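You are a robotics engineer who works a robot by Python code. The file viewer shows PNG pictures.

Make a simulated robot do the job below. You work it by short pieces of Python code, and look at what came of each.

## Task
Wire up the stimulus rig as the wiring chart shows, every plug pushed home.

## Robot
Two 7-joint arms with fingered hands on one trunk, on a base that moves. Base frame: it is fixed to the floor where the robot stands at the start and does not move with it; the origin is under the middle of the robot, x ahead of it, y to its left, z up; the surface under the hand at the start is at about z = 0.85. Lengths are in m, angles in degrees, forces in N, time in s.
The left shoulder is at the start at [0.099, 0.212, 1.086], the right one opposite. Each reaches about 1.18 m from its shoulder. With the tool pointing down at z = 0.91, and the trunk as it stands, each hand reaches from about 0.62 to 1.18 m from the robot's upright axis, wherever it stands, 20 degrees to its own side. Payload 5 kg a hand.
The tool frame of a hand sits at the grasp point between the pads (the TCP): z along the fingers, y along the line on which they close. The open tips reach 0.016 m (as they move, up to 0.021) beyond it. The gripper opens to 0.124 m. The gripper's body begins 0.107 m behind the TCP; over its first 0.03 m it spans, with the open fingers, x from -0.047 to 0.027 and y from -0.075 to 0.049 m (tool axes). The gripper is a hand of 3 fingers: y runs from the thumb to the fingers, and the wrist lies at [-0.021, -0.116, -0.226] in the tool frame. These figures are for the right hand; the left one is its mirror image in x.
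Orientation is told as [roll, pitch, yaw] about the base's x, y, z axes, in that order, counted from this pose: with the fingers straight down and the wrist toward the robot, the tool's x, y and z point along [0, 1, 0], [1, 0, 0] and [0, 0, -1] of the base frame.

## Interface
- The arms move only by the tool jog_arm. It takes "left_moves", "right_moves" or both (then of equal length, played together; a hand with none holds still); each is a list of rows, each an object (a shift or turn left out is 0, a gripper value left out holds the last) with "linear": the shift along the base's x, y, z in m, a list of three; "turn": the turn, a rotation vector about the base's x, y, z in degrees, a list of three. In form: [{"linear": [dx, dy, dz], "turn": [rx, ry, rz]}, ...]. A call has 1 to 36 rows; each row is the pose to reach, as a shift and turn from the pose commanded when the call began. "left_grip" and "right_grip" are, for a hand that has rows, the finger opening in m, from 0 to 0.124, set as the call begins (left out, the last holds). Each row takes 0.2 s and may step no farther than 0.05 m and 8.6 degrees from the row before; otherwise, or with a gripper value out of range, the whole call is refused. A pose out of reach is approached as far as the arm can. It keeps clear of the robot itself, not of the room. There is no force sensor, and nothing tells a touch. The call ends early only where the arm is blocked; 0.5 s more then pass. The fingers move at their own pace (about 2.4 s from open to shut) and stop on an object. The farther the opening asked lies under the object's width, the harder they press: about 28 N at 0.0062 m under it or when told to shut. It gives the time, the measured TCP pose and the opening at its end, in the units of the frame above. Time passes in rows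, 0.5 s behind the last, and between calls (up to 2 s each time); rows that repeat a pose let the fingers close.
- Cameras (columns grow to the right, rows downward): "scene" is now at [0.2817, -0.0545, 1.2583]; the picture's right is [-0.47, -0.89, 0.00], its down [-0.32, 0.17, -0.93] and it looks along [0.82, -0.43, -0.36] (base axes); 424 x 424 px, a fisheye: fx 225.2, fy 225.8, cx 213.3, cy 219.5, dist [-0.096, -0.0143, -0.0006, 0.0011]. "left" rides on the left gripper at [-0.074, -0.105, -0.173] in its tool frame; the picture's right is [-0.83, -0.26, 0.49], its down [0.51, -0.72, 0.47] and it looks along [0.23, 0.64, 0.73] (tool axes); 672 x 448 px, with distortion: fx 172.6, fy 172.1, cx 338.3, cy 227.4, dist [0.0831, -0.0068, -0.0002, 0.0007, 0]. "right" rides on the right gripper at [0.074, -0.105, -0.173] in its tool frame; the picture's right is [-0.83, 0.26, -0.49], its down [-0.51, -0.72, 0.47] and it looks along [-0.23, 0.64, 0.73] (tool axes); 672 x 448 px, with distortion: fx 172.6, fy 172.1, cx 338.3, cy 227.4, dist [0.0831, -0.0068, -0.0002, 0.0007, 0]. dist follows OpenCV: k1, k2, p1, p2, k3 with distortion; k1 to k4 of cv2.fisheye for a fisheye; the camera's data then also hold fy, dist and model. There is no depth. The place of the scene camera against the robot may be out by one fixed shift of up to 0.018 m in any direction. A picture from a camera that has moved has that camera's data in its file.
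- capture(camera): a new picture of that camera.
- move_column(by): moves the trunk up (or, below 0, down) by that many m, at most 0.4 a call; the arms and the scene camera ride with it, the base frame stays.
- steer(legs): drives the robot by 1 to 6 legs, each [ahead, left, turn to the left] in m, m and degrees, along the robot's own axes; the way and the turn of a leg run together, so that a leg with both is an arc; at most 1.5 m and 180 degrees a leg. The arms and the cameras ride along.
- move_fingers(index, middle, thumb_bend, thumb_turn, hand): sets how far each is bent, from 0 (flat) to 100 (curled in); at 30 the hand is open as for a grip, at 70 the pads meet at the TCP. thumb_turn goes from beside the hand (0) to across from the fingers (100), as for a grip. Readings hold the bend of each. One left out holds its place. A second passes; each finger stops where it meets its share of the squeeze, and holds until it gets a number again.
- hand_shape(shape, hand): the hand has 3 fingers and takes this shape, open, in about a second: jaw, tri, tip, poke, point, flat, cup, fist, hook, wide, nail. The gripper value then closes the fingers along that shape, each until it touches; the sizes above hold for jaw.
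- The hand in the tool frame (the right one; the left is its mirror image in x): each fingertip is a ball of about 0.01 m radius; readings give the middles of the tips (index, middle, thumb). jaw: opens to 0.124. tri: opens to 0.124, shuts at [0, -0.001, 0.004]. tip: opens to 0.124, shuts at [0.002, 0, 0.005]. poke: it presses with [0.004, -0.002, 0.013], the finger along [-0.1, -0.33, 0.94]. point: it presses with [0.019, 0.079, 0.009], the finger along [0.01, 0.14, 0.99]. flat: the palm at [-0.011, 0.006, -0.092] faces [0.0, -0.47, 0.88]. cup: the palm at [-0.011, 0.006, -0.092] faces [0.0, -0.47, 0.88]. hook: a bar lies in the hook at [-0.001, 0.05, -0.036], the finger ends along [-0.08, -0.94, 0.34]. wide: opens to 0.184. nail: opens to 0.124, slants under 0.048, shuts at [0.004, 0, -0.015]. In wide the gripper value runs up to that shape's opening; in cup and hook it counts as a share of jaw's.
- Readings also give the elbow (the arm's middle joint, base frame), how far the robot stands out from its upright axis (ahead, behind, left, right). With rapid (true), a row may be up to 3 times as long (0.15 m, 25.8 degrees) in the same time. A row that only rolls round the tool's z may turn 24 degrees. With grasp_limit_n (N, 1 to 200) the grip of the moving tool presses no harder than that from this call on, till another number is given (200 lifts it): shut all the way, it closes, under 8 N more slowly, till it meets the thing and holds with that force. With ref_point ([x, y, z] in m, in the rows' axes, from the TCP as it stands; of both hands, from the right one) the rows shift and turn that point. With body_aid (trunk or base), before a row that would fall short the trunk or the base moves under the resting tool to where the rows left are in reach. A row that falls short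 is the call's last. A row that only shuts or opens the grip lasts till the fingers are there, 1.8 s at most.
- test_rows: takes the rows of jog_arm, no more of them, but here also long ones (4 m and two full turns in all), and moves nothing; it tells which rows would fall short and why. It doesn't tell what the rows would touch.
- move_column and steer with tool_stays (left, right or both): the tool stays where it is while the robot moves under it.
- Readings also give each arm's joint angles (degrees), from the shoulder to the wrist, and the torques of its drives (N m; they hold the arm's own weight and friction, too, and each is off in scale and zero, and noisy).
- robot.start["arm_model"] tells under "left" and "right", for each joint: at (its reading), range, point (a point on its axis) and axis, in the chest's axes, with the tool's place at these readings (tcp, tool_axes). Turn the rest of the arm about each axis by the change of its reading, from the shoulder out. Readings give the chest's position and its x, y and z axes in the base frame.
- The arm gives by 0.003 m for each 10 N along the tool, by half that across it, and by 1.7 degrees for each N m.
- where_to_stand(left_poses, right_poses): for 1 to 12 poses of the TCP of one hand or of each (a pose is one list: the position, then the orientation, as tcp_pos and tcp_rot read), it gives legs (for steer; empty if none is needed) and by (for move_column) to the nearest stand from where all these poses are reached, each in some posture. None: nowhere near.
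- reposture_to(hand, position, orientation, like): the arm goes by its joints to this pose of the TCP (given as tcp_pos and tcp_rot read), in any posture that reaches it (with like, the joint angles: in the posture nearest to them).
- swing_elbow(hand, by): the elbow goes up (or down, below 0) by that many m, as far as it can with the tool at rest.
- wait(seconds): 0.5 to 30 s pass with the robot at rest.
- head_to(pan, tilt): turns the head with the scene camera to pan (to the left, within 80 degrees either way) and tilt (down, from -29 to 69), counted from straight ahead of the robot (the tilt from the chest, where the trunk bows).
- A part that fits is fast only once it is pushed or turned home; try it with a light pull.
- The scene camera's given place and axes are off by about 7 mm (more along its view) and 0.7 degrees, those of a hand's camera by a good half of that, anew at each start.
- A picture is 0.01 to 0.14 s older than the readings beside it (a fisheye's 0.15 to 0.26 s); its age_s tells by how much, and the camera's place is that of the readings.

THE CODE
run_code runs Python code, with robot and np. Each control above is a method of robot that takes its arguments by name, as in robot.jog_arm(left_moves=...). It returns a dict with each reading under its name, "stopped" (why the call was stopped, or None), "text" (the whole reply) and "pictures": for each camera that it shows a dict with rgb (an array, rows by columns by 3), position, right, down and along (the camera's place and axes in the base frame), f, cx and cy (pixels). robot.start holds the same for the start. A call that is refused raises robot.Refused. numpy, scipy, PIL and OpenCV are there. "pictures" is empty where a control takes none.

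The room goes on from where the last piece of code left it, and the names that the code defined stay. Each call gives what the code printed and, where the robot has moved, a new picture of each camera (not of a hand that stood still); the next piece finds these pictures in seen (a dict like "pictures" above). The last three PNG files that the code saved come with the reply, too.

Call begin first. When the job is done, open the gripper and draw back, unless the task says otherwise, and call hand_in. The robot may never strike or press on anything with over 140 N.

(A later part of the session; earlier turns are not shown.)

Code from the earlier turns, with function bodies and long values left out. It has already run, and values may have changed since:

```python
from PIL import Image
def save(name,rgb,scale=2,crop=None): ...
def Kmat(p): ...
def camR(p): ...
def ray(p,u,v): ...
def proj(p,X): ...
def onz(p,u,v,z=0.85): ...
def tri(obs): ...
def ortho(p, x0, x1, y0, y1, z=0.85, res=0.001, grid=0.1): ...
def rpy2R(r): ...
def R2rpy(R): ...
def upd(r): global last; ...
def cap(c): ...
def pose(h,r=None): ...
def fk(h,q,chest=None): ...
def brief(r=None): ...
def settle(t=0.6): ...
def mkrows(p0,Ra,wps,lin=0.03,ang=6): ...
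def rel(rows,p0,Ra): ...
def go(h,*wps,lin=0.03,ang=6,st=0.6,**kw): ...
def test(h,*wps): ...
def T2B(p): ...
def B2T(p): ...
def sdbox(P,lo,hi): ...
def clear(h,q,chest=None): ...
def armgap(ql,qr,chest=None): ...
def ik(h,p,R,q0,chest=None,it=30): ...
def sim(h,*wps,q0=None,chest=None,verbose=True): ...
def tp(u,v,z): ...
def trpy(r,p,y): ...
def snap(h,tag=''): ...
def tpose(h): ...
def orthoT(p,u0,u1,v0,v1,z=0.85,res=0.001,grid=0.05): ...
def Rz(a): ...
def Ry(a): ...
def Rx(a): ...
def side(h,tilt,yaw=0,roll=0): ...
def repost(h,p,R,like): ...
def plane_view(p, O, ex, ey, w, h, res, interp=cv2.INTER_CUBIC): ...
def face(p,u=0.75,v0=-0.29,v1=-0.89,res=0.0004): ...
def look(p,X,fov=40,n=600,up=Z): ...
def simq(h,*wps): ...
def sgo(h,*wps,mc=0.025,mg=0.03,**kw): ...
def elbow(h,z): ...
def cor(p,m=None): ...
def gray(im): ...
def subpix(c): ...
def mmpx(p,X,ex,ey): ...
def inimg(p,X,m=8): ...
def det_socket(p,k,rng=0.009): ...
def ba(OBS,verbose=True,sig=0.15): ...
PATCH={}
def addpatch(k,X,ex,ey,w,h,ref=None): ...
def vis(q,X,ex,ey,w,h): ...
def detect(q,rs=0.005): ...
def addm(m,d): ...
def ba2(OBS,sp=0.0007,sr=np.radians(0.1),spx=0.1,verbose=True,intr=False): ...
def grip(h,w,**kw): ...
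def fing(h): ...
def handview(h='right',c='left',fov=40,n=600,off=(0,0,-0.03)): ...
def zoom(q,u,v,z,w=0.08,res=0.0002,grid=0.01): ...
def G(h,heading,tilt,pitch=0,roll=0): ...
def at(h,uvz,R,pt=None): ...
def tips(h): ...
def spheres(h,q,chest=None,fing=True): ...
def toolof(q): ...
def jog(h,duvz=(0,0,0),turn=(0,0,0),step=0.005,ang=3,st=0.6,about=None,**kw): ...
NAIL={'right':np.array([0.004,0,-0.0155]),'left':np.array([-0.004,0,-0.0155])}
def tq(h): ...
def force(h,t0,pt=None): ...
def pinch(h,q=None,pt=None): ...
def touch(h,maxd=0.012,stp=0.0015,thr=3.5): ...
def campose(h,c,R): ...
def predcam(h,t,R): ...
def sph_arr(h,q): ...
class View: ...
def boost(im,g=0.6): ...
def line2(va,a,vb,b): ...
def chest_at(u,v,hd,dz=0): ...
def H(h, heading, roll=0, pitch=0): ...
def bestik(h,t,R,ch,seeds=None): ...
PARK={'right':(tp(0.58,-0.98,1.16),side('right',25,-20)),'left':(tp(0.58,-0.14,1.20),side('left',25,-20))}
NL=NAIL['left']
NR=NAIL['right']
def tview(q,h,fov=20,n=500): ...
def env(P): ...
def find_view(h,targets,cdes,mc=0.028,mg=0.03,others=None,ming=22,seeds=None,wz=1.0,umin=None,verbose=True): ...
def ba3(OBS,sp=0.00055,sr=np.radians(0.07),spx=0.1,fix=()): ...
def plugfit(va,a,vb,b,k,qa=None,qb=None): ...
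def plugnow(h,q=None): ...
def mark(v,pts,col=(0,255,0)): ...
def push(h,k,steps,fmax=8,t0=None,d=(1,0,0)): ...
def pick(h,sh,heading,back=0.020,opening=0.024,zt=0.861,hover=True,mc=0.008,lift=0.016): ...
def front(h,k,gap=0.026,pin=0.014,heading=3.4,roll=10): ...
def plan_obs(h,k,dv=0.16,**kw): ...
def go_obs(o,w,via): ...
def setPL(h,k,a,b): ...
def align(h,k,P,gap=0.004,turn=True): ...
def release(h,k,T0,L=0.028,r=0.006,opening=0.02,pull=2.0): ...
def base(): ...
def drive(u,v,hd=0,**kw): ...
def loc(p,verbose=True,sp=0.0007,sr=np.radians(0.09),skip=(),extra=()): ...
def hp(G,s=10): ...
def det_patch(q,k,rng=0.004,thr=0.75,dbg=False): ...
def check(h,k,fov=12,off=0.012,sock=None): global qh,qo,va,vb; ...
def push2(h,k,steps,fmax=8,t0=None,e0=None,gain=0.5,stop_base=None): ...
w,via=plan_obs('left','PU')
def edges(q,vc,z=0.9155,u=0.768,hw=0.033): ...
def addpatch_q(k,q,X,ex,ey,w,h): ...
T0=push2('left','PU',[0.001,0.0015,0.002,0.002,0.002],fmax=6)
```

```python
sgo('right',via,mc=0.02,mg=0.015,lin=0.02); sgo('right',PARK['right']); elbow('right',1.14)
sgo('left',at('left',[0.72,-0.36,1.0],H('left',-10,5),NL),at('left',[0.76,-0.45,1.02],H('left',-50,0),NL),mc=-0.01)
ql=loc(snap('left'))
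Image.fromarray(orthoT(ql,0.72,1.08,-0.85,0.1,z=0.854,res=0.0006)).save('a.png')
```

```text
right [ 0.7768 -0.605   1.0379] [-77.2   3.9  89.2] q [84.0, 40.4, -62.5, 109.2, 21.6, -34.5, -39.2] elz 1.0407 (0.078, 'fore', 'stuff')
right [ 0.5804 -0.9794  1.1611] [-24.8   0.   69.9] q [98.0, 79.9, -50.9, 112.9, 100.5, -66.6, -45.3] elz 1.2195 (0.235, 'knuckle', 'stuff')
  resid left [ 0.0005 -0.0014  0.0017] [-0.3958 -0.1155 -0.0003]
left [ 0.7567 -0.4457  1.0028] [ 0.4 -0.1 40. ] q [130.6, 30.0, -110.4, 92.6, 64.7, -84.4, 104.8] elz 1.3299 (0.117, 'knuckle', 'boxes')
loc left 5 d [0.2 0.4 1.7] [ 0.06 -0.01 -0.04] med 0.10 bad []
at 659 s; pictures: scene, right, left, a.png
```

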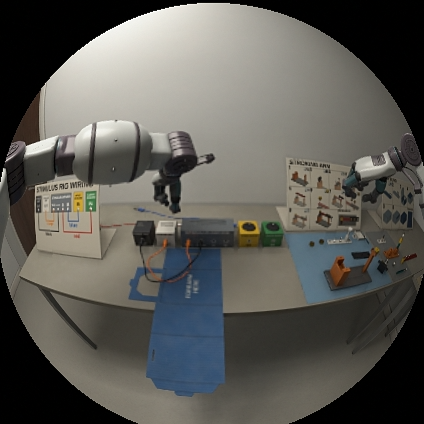

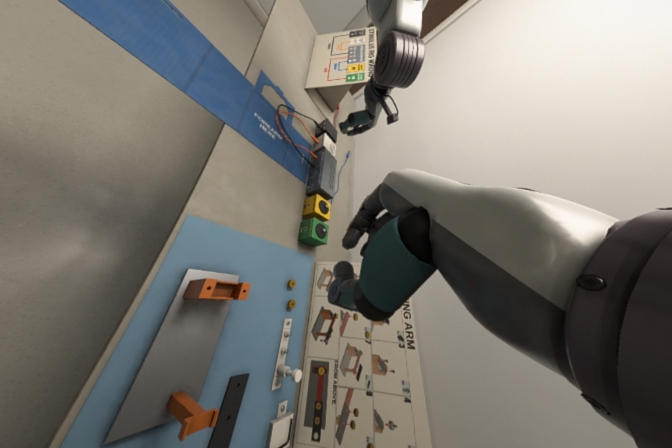

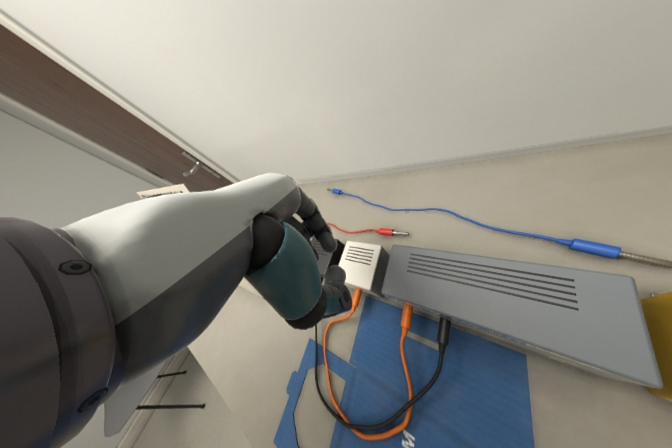

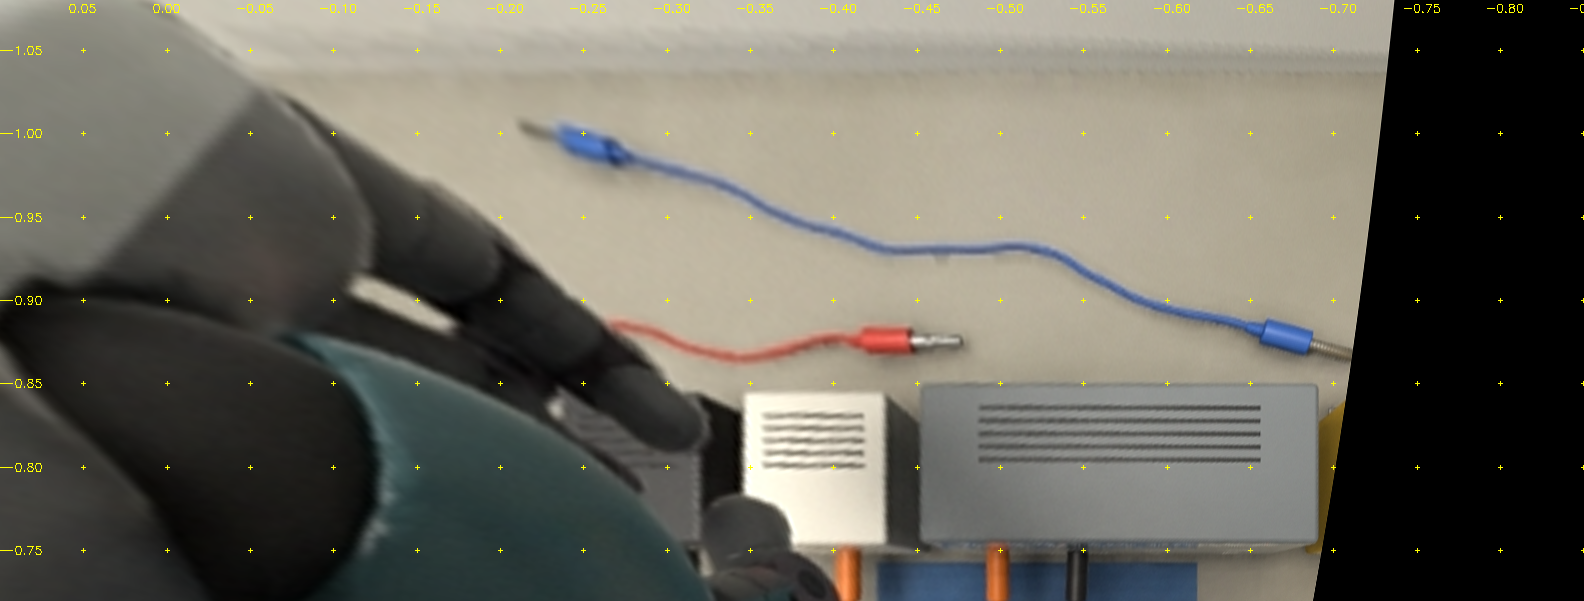

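```python
_env3=env
def env(P):
    d=_env3(P); T=B2T(P)
    d['boxes']=np.minimum(sdbox(T,[0.7476,-0.843,0.85],[0.822,-0.299,0.916]),sdbox(T,[0.7476,-0.662,0.85],[0.822,-0.478,0.928]))
    d['chart']=np.minimum(d['chart'],sdbox(T,[0.66,-0.185,0.85],[0.86,0.245,0.853]))
    return d
ql0=ql
sgo('left',at('left',[0.70,-0.40,1.06],H('left',-110,0),NL),(tp(0.60,-0.20,1.16),side('left',25,-25)))
grip('right',0.0,grasp_limit_n=5); fing('right')
ws=[(tp(0.80,-0.62,1.05),side('right',10,-10)),at('right',[0.903,-0.46,0.96],side('right',0),NR),at('right',[0.903,-0.46,0.862],side('right',0),NR),at('right',[0.975,-0.46,0.862],side('right',0),NR),at('right',[0.855,-0.432,0.862],side('right',0),NR)]
sim('right',*ws); test('right',*ws)
```

```text
left [ 0.6004 -0.2004  1.1606] [ 24.9   0.  -65. ] q [143.1, 77.4, -102.2, 112.2, 101.2, -56.4, -39.2] elz 1.2931 (0.222, 'knuckle', 'chart')
right nail 0.0 [76.0, 99.0, 54.0, 100.0] [[0.0067, 0.0056, -0.0156], [-0.0133, -0.0047, -0.0688], [0.003, -0.0098, -0.0174]]
 sim err 0.0000 clear (0.116, 'fore', 'stuff') gap (0.273, 'upper', 'upper') q [ 96.  22. -45.  74.  76. -83. -44.] elbow [ 0.25 -1.    1.1 ]
 sim err 0.0366 clear (0.073, 'knuckle', 'boxes') gap (0.272, 'upper', 'upper') q [110.  -7. -66.  14.  99. -73. -75.] elbow [ 0.33 -0.77  1.19]
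 sim err 0.0459 clear (0.022, 'knuckle', 'boxes') gap (0.272, 'upper', 'upper') q [104.  -7. -64.  14.  97. -68. -79.] elbow [ 0.32 -0.77  1.15]
 sim err 0.0998 clear (0.033, 'knuckle', 'table') gap (0.273, 'upper', 'upper') q [103.  -7. -55.  14.  87. -63. -79.] elbow [ 0.32 -0.77  1.15]
 sim err 0.0784 clear (0.008, 'knuckle', 'boxes') gap (0.271, 'upper', 'upper') q [ 108.   -7. -100.   14.  134.  -66.  -79.] elbow [ 0.32 -0.77  1.15]
right hand would fall short: row 2, 3, 4, 5 (row 2: the arm is stretched; short by 0.051 m and 3.0 degrees; the last pose is in reach with the trunk moved by -0.1 m; with body_aid the robot looks for a place from which the rows are in reach)
right fingertips at the last pose, as now bent (base frame): [[0.768, -0.562, 0.861], [0.786, -0.576, 0.915], [0.769, -0.579, 0.863]]
at 667 s; pictures: scene, right, left
```

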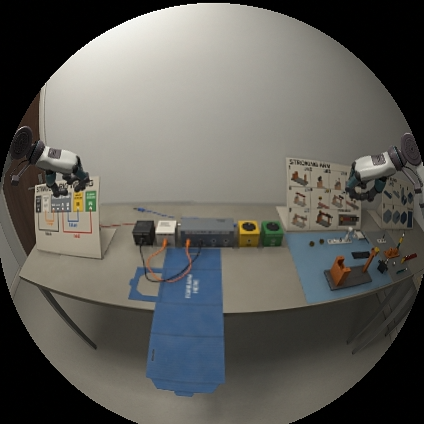

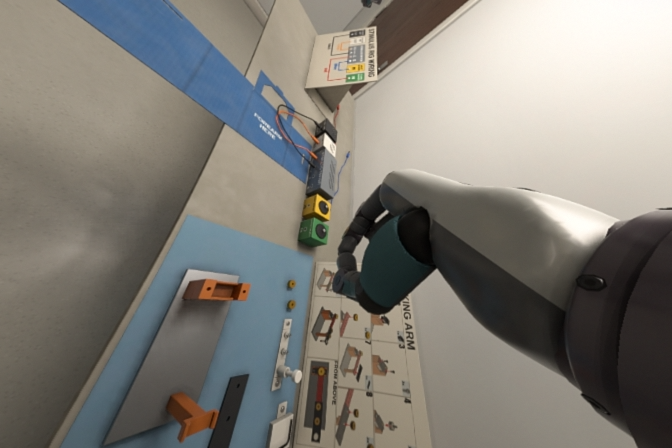

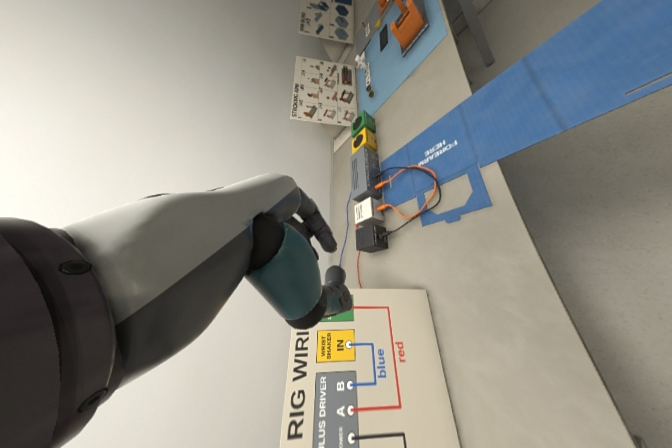

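```python
upd(robot.head_to(pan=0,tilt=69)); a=snap('scene'); print(B2T(a['position']),base())
Image.fromarray(orthoT(cor(a),-0.4,0.6,-1.1,-0.05,z=0.852,res=0.0015,grid=0.1)).save('a.png')
sgo('left',(tp(0.55,-0.15,1.16),side('left',-15,15))); b=snap('left'); save('b.png',b['rgb'],1.5)
upd(robot.head_to(pan=0,tilt=35))
```

```text
[ 0.1128 -0.5813  1.3416] (np.float64(-0.0849260362520744), np.float64(-0.5833490021989507), np.float64(0.5999999999999996))
left [ 0.5493 -0.1511  1.1615] [ -15.     0.1 -105. ] q [139.5, 60.8, -106.0, 79.1, 138.7, -105.2, -76.2] elz 1.3282 (0.23, 'wrist', 'chart')
at 673 s; pictures: scene, left, a.png, b.png
```

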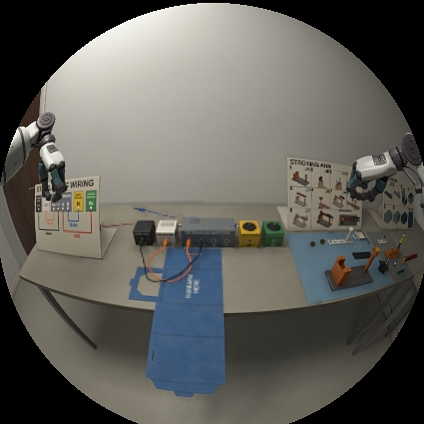

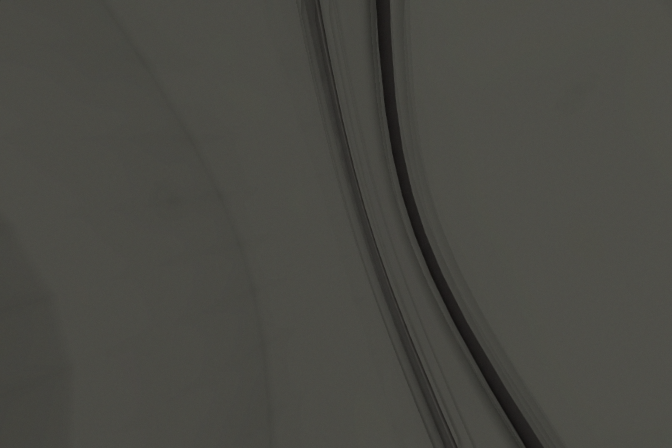

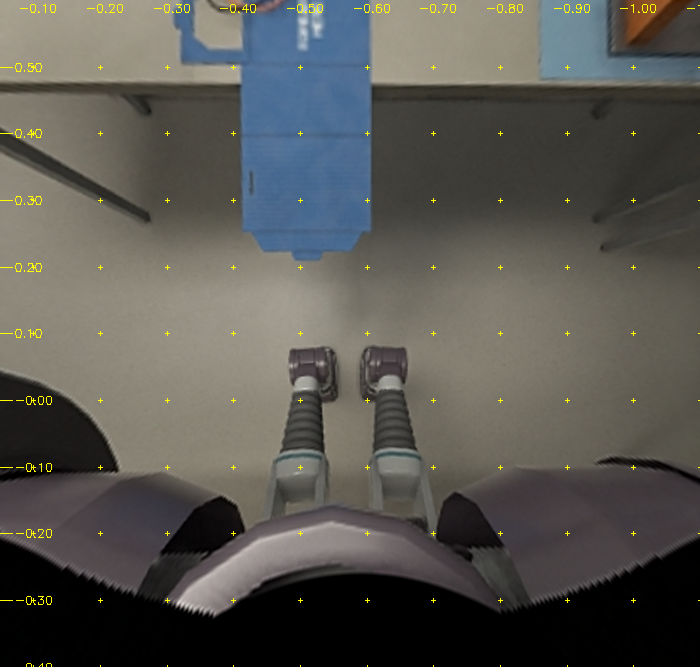

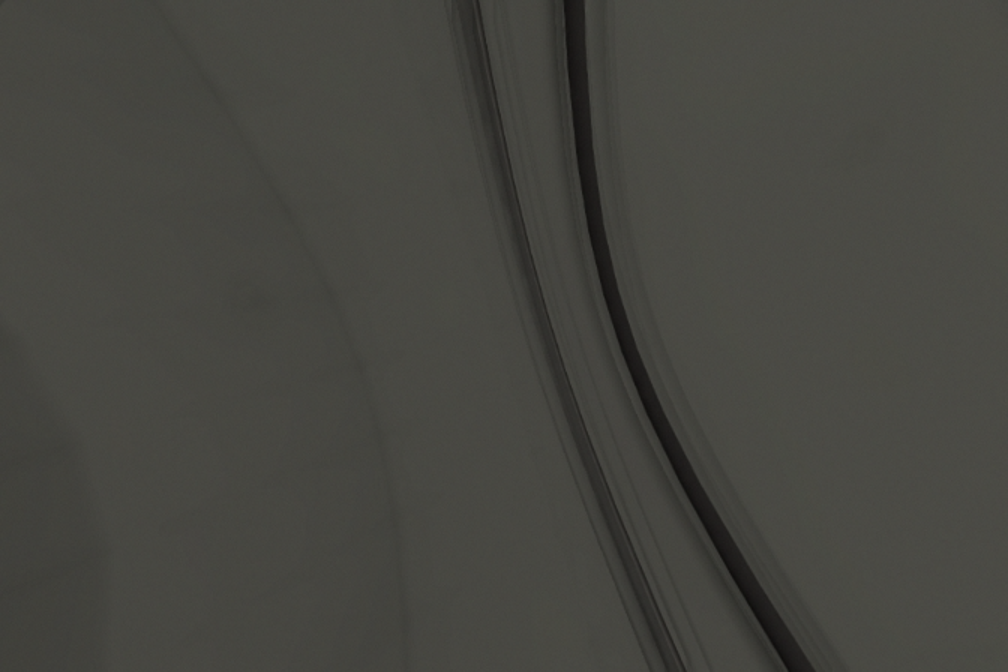

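```python
sgo('left',(tp(0.47,-0.22,1.24),side('left',25,-25))); elbow('left',1.2)
drive(0.055,-0.45); brief()
ws=[(tp(0.80,-0.62,1.05),side('right',10,-10)),at('right',[0.903,-0.46,0.96],side('right',5),NR),at('right',[0.903,-0.46,0.862],side('right',5),NR),at('right',[0.975,-0.46,0.862],side('right',5),NR),at('right',[0.855,-0.432,0.862],side('right',0),NR)]
sim('right',*ws); test('right',*ws)
```

```text
resid left [-0.0024  0.0004  0.0012] [-0.1228  0.0702  0.1001]
left [ 0.4724 -0.2199  1.2388] [ 25.1   0.1 -65.1] q [152.3, 85.9, -95.1, 125.6, 105.0, -68.9, -30.7] elz 1.2741 (0.363, 'upper', 'sheet')
base [ 0.053 -0.451  0.5  ] (array([ 0.6104, -0.0878,  1.2397]), array([ 25.1,   0.1, -65. ])) (array([ 0.7195, -0.8461,  1.1589]), array([-24.8,   0. ,  70. ]))
t 683.4 base [-0.0242, -0.4537, -9.2] chest [0.027, -0.4626, 1.2473] bow 26.9 trunk [-0.432, 0.131] out [0.694, 0.26, 0.768, 0.751]
  left [0.5869, -0.1894, 1.2397] [25.1, 0.1, -74.7] w 0.0209 nail q [80.9, 78.7, -18.0, 125.7, 99.2, -79.9, -28.2] el [0.2549, 0.1877, 1.2008]
  right [0.5667, -0.9552, 1.1589] [-24.8, 0.0, 60.3] w 0.0 nail q [73.3, 70.8, -19.0, 112.9, 93.1, -78.0, -43.8] el [0.0843, -1.1405, 1.1446]
 sim err 0.0000 clear (0.071, 'upper', 'stuff') gap (0.273, 'upper', 'upper') q [ 84.  42. -38. 101.  84. -85. -38.] elbow [ 0.28 -1.03  1.06]
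 sim err 0.0000 clear (0.06, 'upper', 'stuff') gap (0.273, 'upper', 'upper') q [ 90.  20. -47.  71.  80. -83. -54.] elbow [ 0.4  -0.88  1.05]
 sim err 0.0000 clear (0.023, 'knuckle', 'table') gap (0.273, 'upper', 'upper') q [ 85.  19. -49.  67.  79. -77. -59.] elbow [ 0.39 -0.87  1.01]
 sim err 0.0001 clear (0.003, 'fore', 'wall') gap (0.273, 'upper', 'upper') q [ 92.  11. -48.  45.  80. -77. -71.] elbow [ 0.43 -0.81  1.06]
 sim err 0.0000 clear (0.016, 'knuckle', 'boxes') gap (0.273, 'upper', 'upper') q [ 83.  20. -49.  73.  79. -79. -52.] elbow [ 0.38 -0.87  1.  ]
every row is in reach
right fingertips at the last pose, as now bent (base frame): [[0.768, -0.563, 0.863], [0.786, -0.576, 0.917], [0.769, -0.579, 0.865]]
at 683 s; pictures: scene, right, left
```

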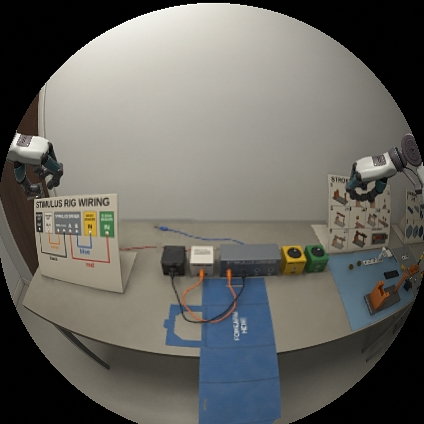

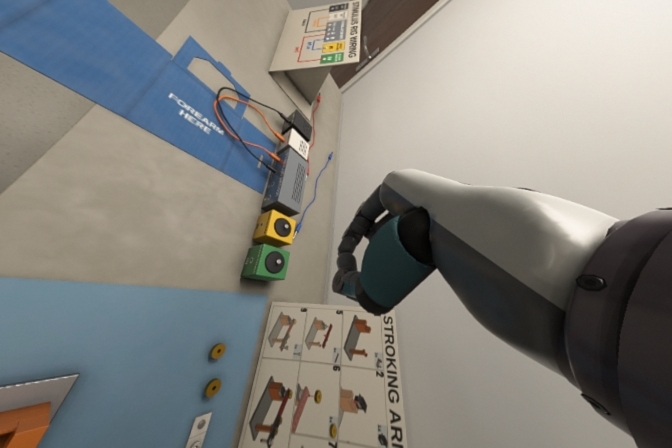

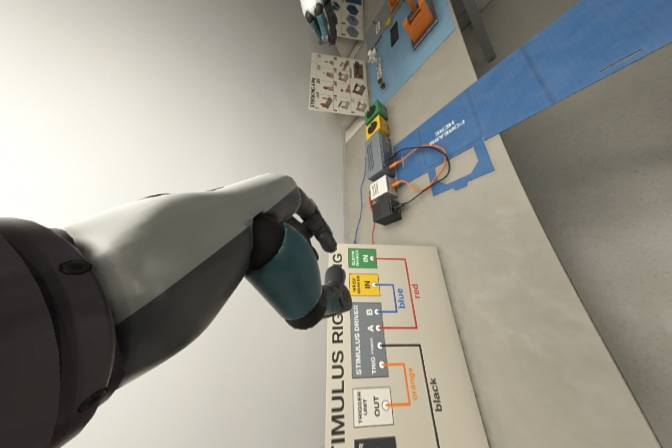

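```python
sgo('right',ws[0]); elbow('right',1.16)
sgo('right',at('right',[0.907,-0.45,0.96],side('right',3),NR)); qr=loc(snap('right'))
Image.fromarray(orthoT(qr,0.80,1.06,-0.75,-0.2,z=0.854,res=0.0004)).save('b.png')
sgo('right',at('right',[0.907,-0.45,0.885],side('right',3),NR),lin=0.01,mc=0.015)
qr=loc(snap('right')); c=pinch('right',qr); print(c)
jog('right',(0.907-c[0],-0.45-c[1],0.866-c[2]),step=0.004); touch('right',thr=2.0)
jog('right',(0,0,0.0015))
c=pinch('right'); sgo('right',at('right',[0.972,-0.45,c[2]+0.0008],side('right',15),NR),lin=0.005,ang=2,mc=0.01)
jog('right',(-0.01,0,0.0),step=0.005,st=0); jog('right',(-0.02,0,0.08),step=0.01)
qr=loc(snap('right'))
Image.fromarray(orthoT(qr,0.80,1.06,-0.75,-0.2,z=0.854,res=0.0004)).save('a.png')
```

```text
resid right [ 0.0012  0.0014 -0.0011] [ 0.0337  0.0941 -0.    ]
right [ 0.799  -0.6216  1.0511] [-10.1   0.   80. ] q [83.9, 42.3, -36.9, 101.2, 83.6, -85.7, -37.6] elz 1.0574 (0.068, 'upper', 'stuff')
  resid right [-0.0003 -0.0009 -0.0022] [-0.0986  0.0167 -0.2   ]
right [ 0.9119 -0.4491  0.9469] [-3.  -0.1 90.2] q [100.4, 23.8, -67.0, 67.4, 96.9, -72.9, -53.7] elz 1.1204 (0.064, 'fore', 'wall')
loc right 8 d [-1.9 -1.6 -2.4] [ 0.09  0.39 -0.13] med 0.20 bad [('puFL', 0.5), ('puBL', 0.5)]
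  resid right [-0.0023  0.0007  0.0008] [-0.1157 -0.0813  0.3999]
right [ 0.9141 -0.4503  0.8689] [-2.9 -0.1 89.6] q [96.0, 22.9, -67.9, 64.7, 95.3, -68.9, -57.3] elz 1.0884 (0.047, 'knuckle', 'table')
loc right 6 d [-1.2 -0.  -2.9] [-0.06  0.1   0.1 ] med 0.14 bad [('puBL', 0.6)]
[ 0.9077 -0.4505  0.885 ]
   [ 0.9078 -0.4495  0.8632] [-0.3 -0.7 -0.3]
   [ 0.9068 -0.4488  0.8634] [-0.5 -0.9  0.4]
   [ 0.9063 -0.4487  0.8618] [-0.1 -0.5 -0. ]
   [ 0.9071 -0.4491  0.8616] [-0.2  0.1  1.2]
   [ 0.9071 -0.4491  0.8607] [ 0.2 -0.2  3.9]
right [ 0.9796 -0.4516  0.8475] [-15.1   0.   90.1] q [95.2, 19.9, -67.2, 58.0, 90.6, -60.2, -67.6] elz 1.0759 (0.022, 'knuckle', 'table')
loc right 7 d [-0.1 -0.4 -1.6] [-0.12 -0.02  0.03] med 0.12 bad [('puFL', 0.8), ('puBL', 1.1)]
at 709 s; pictures: scene, right, b.png, a.png
```

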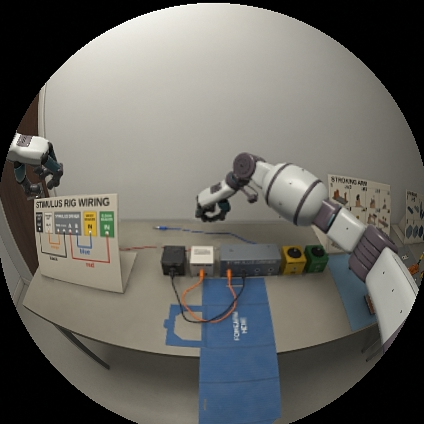

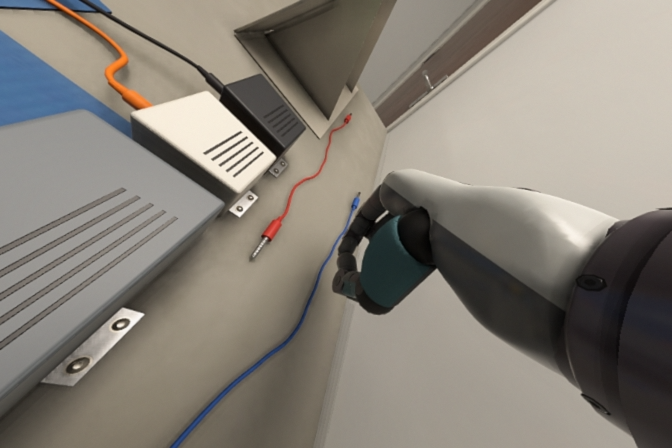

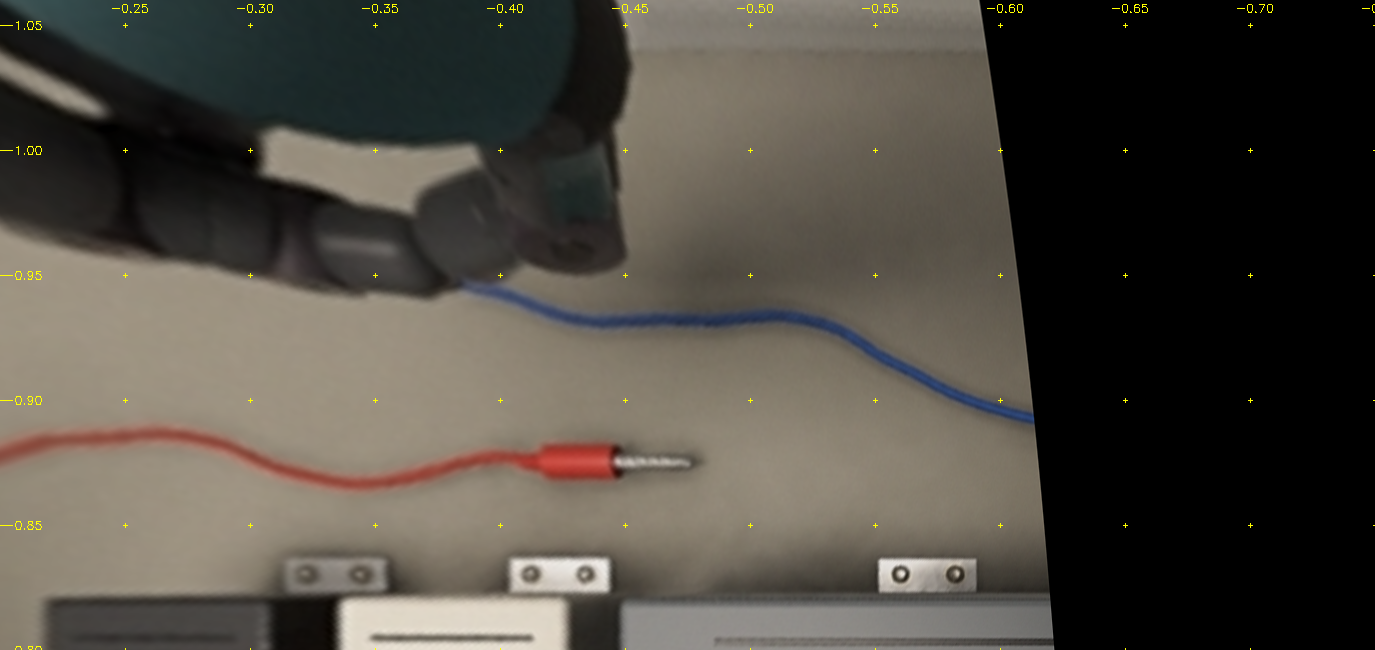

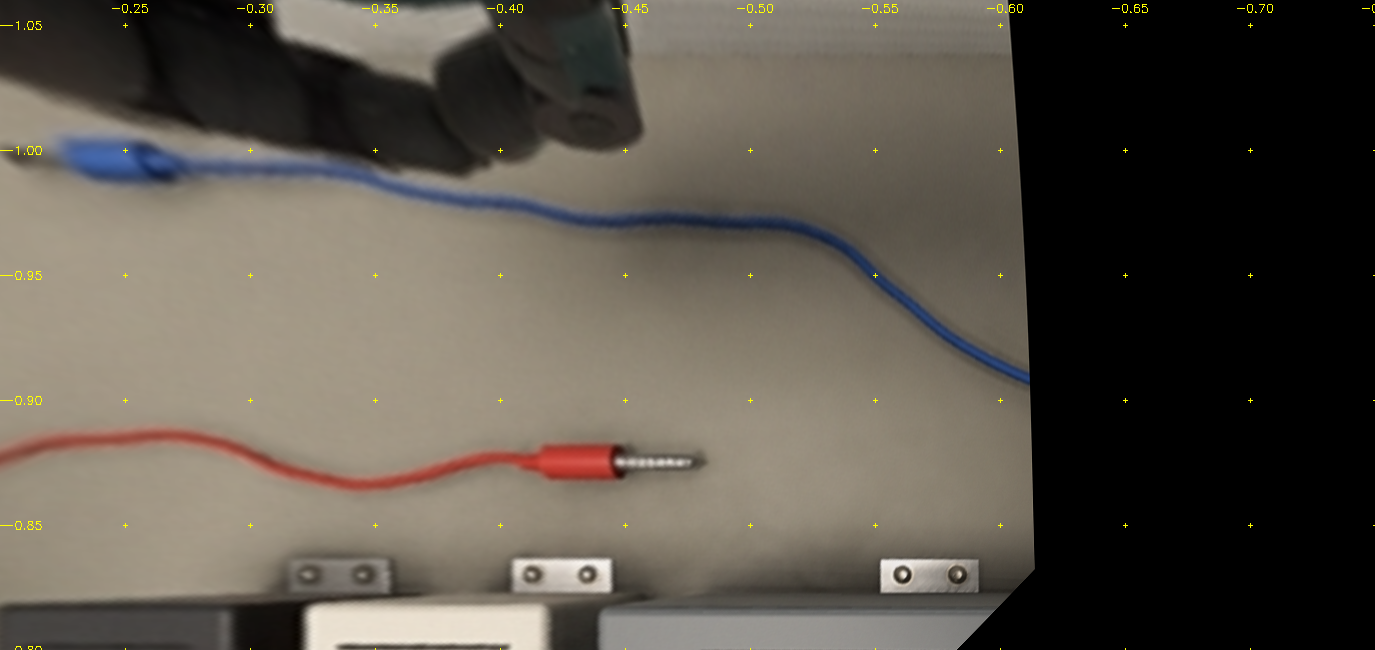

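```python
for k in('puFL','puBL','puBR'): del PATCH[k]
def nudge(h,p0,p1,R,hz=0.95):
    sgo(h,at(h,[*p0,hz],R,NAIL[h]),mc=0.012,lin=0.02)
    q=loc(snap(h)); c=pinch(h,q); jog(h,(p0[0]-c[0],p0[1]-c[1],0.89-c[2]),step=0.008)
    q=loc(snap(h)); c=pinch(h,q); print(c); jog(h,(p0[0]-c[0],p0[1]-c[1],0.866-c[2]),step=0.004)
    touch(h,thr=2.0); jog(h,(0,0,0.002))
    jog(h,(p1[0]-p0[0],p1[1]-p0[1],0),step=0.002)
    d=np.array(p0)-np.array(p1); d=0.004*d/np.linalg.norm(d)
    jog(h,(d[0],d[1],0),st=0); jog(h,(0,0,0.08),step=0.01)
nudge('right',(0.853,-0.435),(0.893,-0.435),side('right',0))
qr=loc(snap('right'))
Image.fromarray(orthoT(qr,0.80,1.06,-0.6,-0.2,z=0.857,res=0.0003)).save('a.png')
```

```text
resid right [ 0.002   0.0005 -0.0004] [-0.0169 -0.0986  0.1   ]
right [ 0.8552 -0.4358  0.9349] [ 0.1  0.  89.9] q [98.8, 27.0, -68.5, 77.2, 96.9, -71.7, -45.9] elz 1.1065 (0.052, 'knuckle', 'boxes')
loc right 6 d [-1.4  1.  -1.2] [-0.06  0.32 -0.07] med 0.07 bad []
loc right 5 d [-0.7 -0.6 -0.6] [0.11 0.1  0.13] med 0.05 bad [('puventL', 0.6)]
[ 0.8535 -0.4346  0.8899]
   [ 0.8539 -0.4364  0.8662] [ 0.5 -0.4 -0.2]
   [ 0.8547 -0.437   0.8647] [ 1.   0.  -0.7]
   [ 0.8545 -0.4352  0.8628] [ 0.9  0.1 -0.7]
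   [ 0.8539 -0.4359  0.8623] [ 0.2  0.4 -0.6]
   [ 0.8539 -0.4359  0.8613] [ 1. -0.  2.]
loc right 5 d [-1.3 -1.5 -0.2] [-0.04 -0.    0.1 ] med 0.08 bad []
at 730 s; pictures: scene, right, a.png
```

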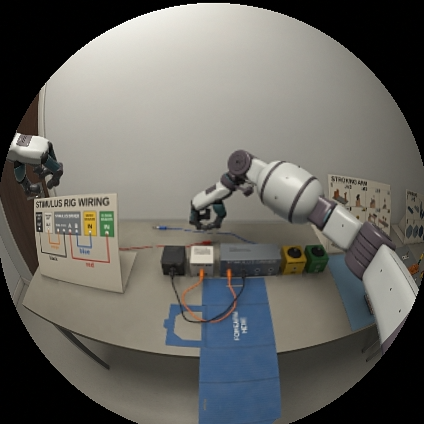

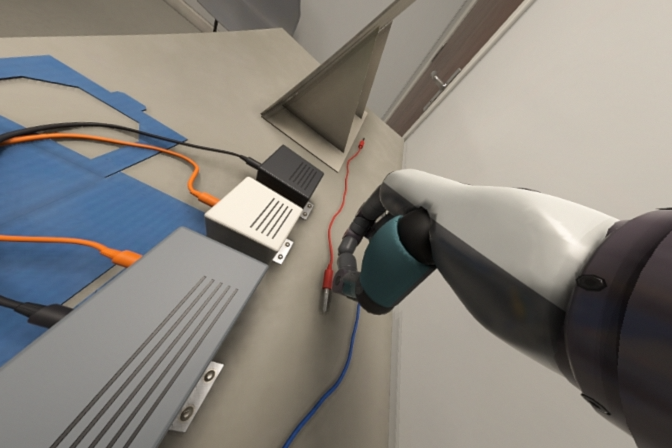

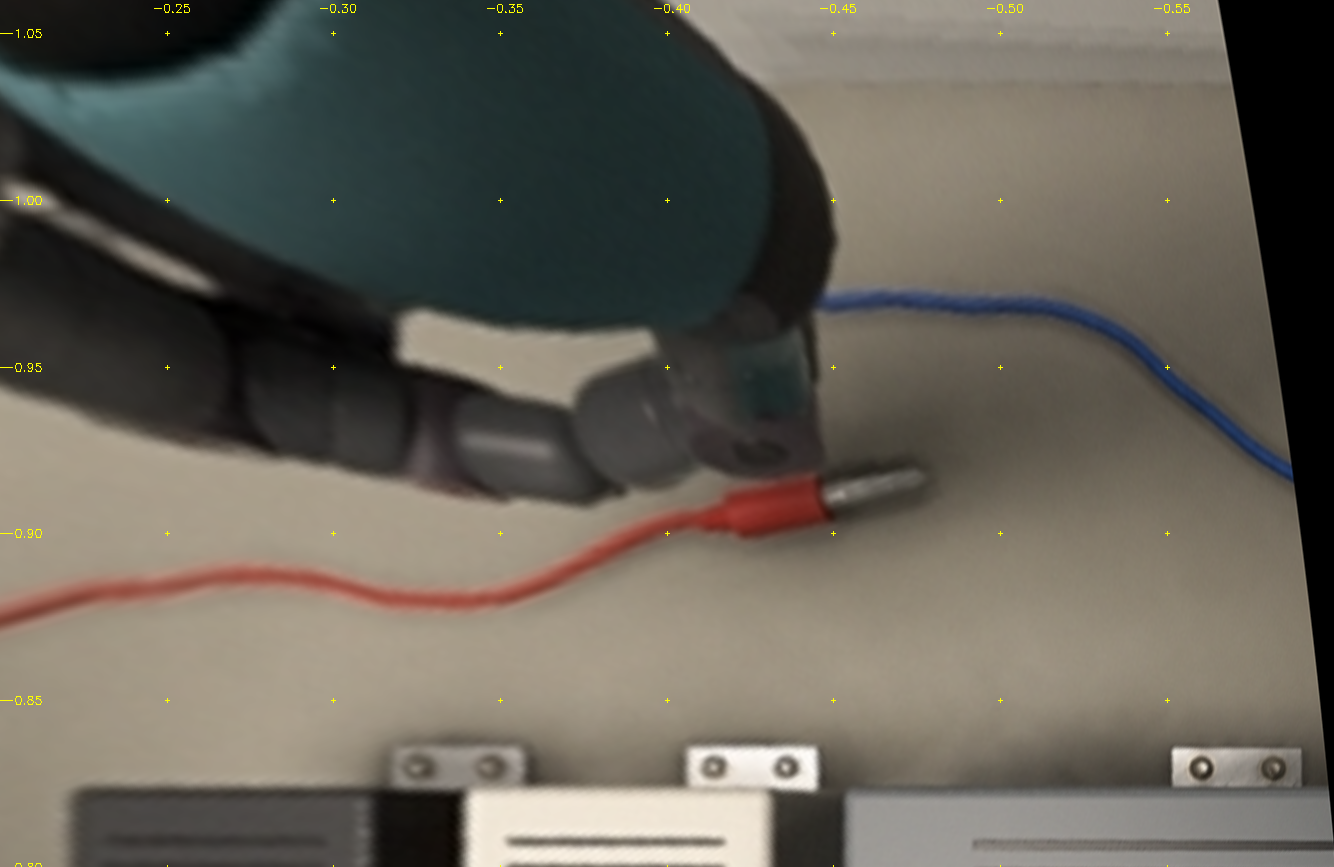

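```python
sgo('right',at('right',[0.90,-0.60,0.97],side('right',0,-10),NR),mc=0.015)
qr=loc(snap('right')); qtop=qr
Image.fromarray(orthoT(qr,0.78,1.0,-0.82,-0.5,z=0.857,res=0.0003)).save('a.png')
```

```text
right [ 0.9046 -0.6016  0.9547] [-0.  -0.2 80.1] q [99.0, 37.1, -64.8, 72.6, 99.9, -73.8, -50.5] elz 1.1245 (0.08, 'fore', 'wall')
loc right 6 d [-0.7 -0.7  1.3] [ 0.02 -0.06 -0.06] med 0.14 bad []
at 732 s; pictures: scene, right, a.png
```

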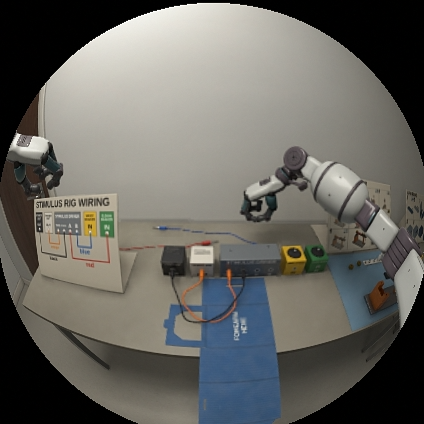

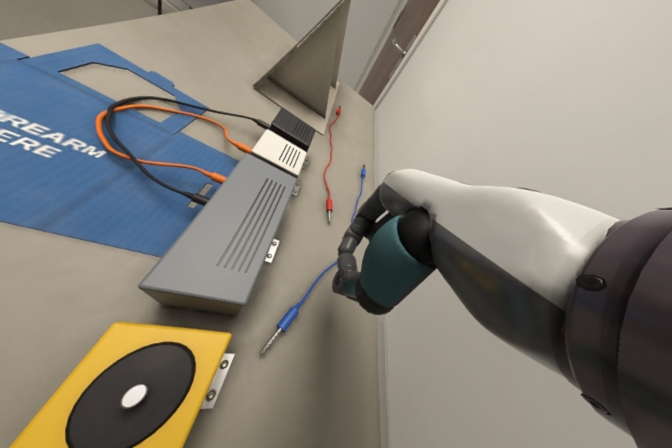

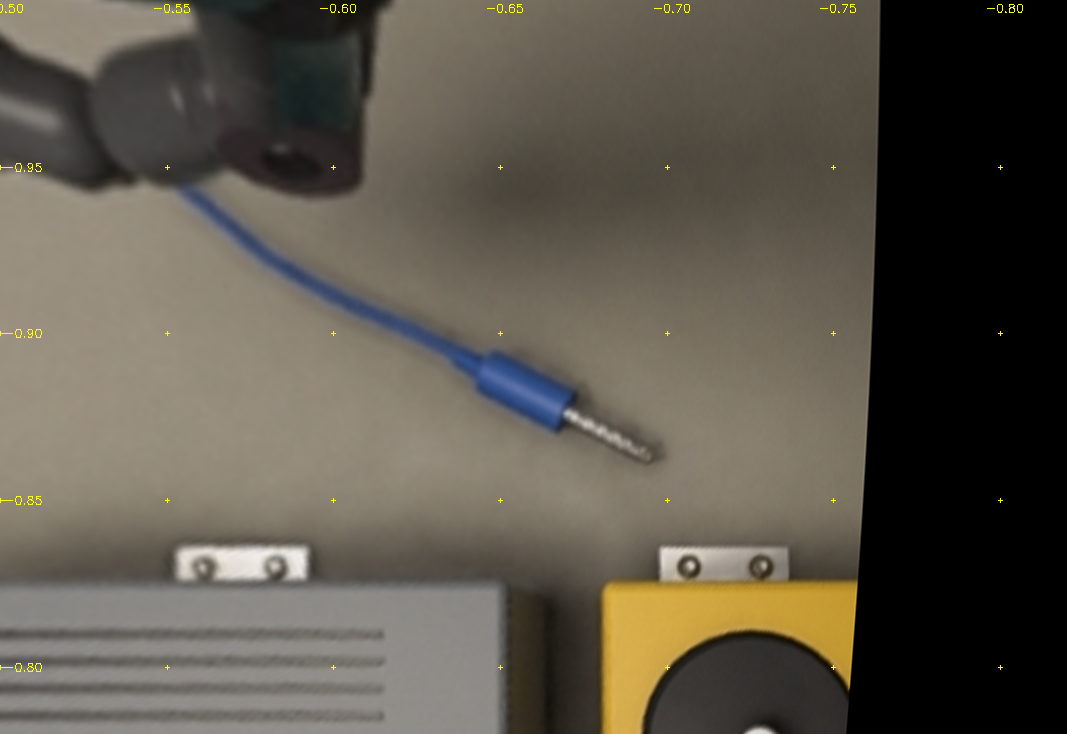

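```python
nudge('right',(0.852,-0.629),(0.895,-0.636),side('right',0),hz=0.96)
sgo('right',at('right',[0.90,-0.60,0.98],side('right',0,-10),NR),mc=0.015)
qr=loc(snap('right'))
Image.fromarray(orthoT(qr,0.78,1.02,-0.78,-0.35,z=0.857,res=0.0003)).save('a.png')
sgo('right',at('right',[0.86,-0.70,1.0],side('right',0,-20),NR),mc=0.015)
qtop=loc(snap('right'))
Image.fromarray(orthoT(qtop,0.73,0.84,-0.87,-0.56,z=0.917,res=0.00022,grid=0.01)).save('b.png')
```

```text
resid right [ 0.0019 -0.0001 -0.0008] [-0.1321 -0.1804 -0.1002]
right [ 0.8541 -0.6292  0.9453] [ 0.2 -0.1 90.1] q [96.1, 41.5, -63.1, 78.4, 103.3, -78.6, -58.4] elz 1.1149 (0.052, 'knuckle', 'boxes')
loc right 8 d [-1.3 -1.3 -0.7] [-0.09  0.04 -0.16] med 0.09 bad [('puventR', 0.9)]
loc right 5 d [-0.6 -1.  -0. ] [ 0.   -0.03  0.01] med 0.04 bad []
[ 0.8542 -0.6281  0.8877]
   [ 0.8526 -0.6311  0.8666] [ 0.6  0.2 -0.4]
   [ 0.8522 -0.63    0.8644] [ 0.2 -0.1 -0.5]
   [ 0.8512 -0.6302  0.8614] [ 0.2  0.2 -0.1]
   [ 0.8518 -0.6307  0.8618] [ 0.3  0.3 -1.3]
   [ 0.852  -0.6307  0.8611] [0.6 0.3 1.2]
   [ 0.854  -0.6295  0.8601] [0.7 0.1 3.2]
right [ 0.904  -0.5995  0.9651] [-0.   0.1 79.9] q [99.4, 37.1, -64.4, 73.0, 99.6, -74.5, -49.7] elz 1.1302 (0.081, 'fore', 'wall')
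loc right 7 d [-1.3  0.1  0.9] [-0.01 -0.03 -0.08] med 0.14 bad []
  resid right [0.0014 0.0016 0.0021] [-0.0373  0.1364  0.0001]
right [ 0.8626 -0.7032  0.9824] [-0.1 -0.1 70. ] q [97.0, 49.9, -61.8, 83.2, 99.7, -72.0, -42.2] elz 1.1386 (0.097, 'knuckle', 'boxes')
loc right 8 d [-0.6 -1.2 -1.2] [-0.23  0.13 -0.03] med 0.06 bad [('puventR', 1.0)]
at 759 s; pictures: scene, right, a.png, b.png
```

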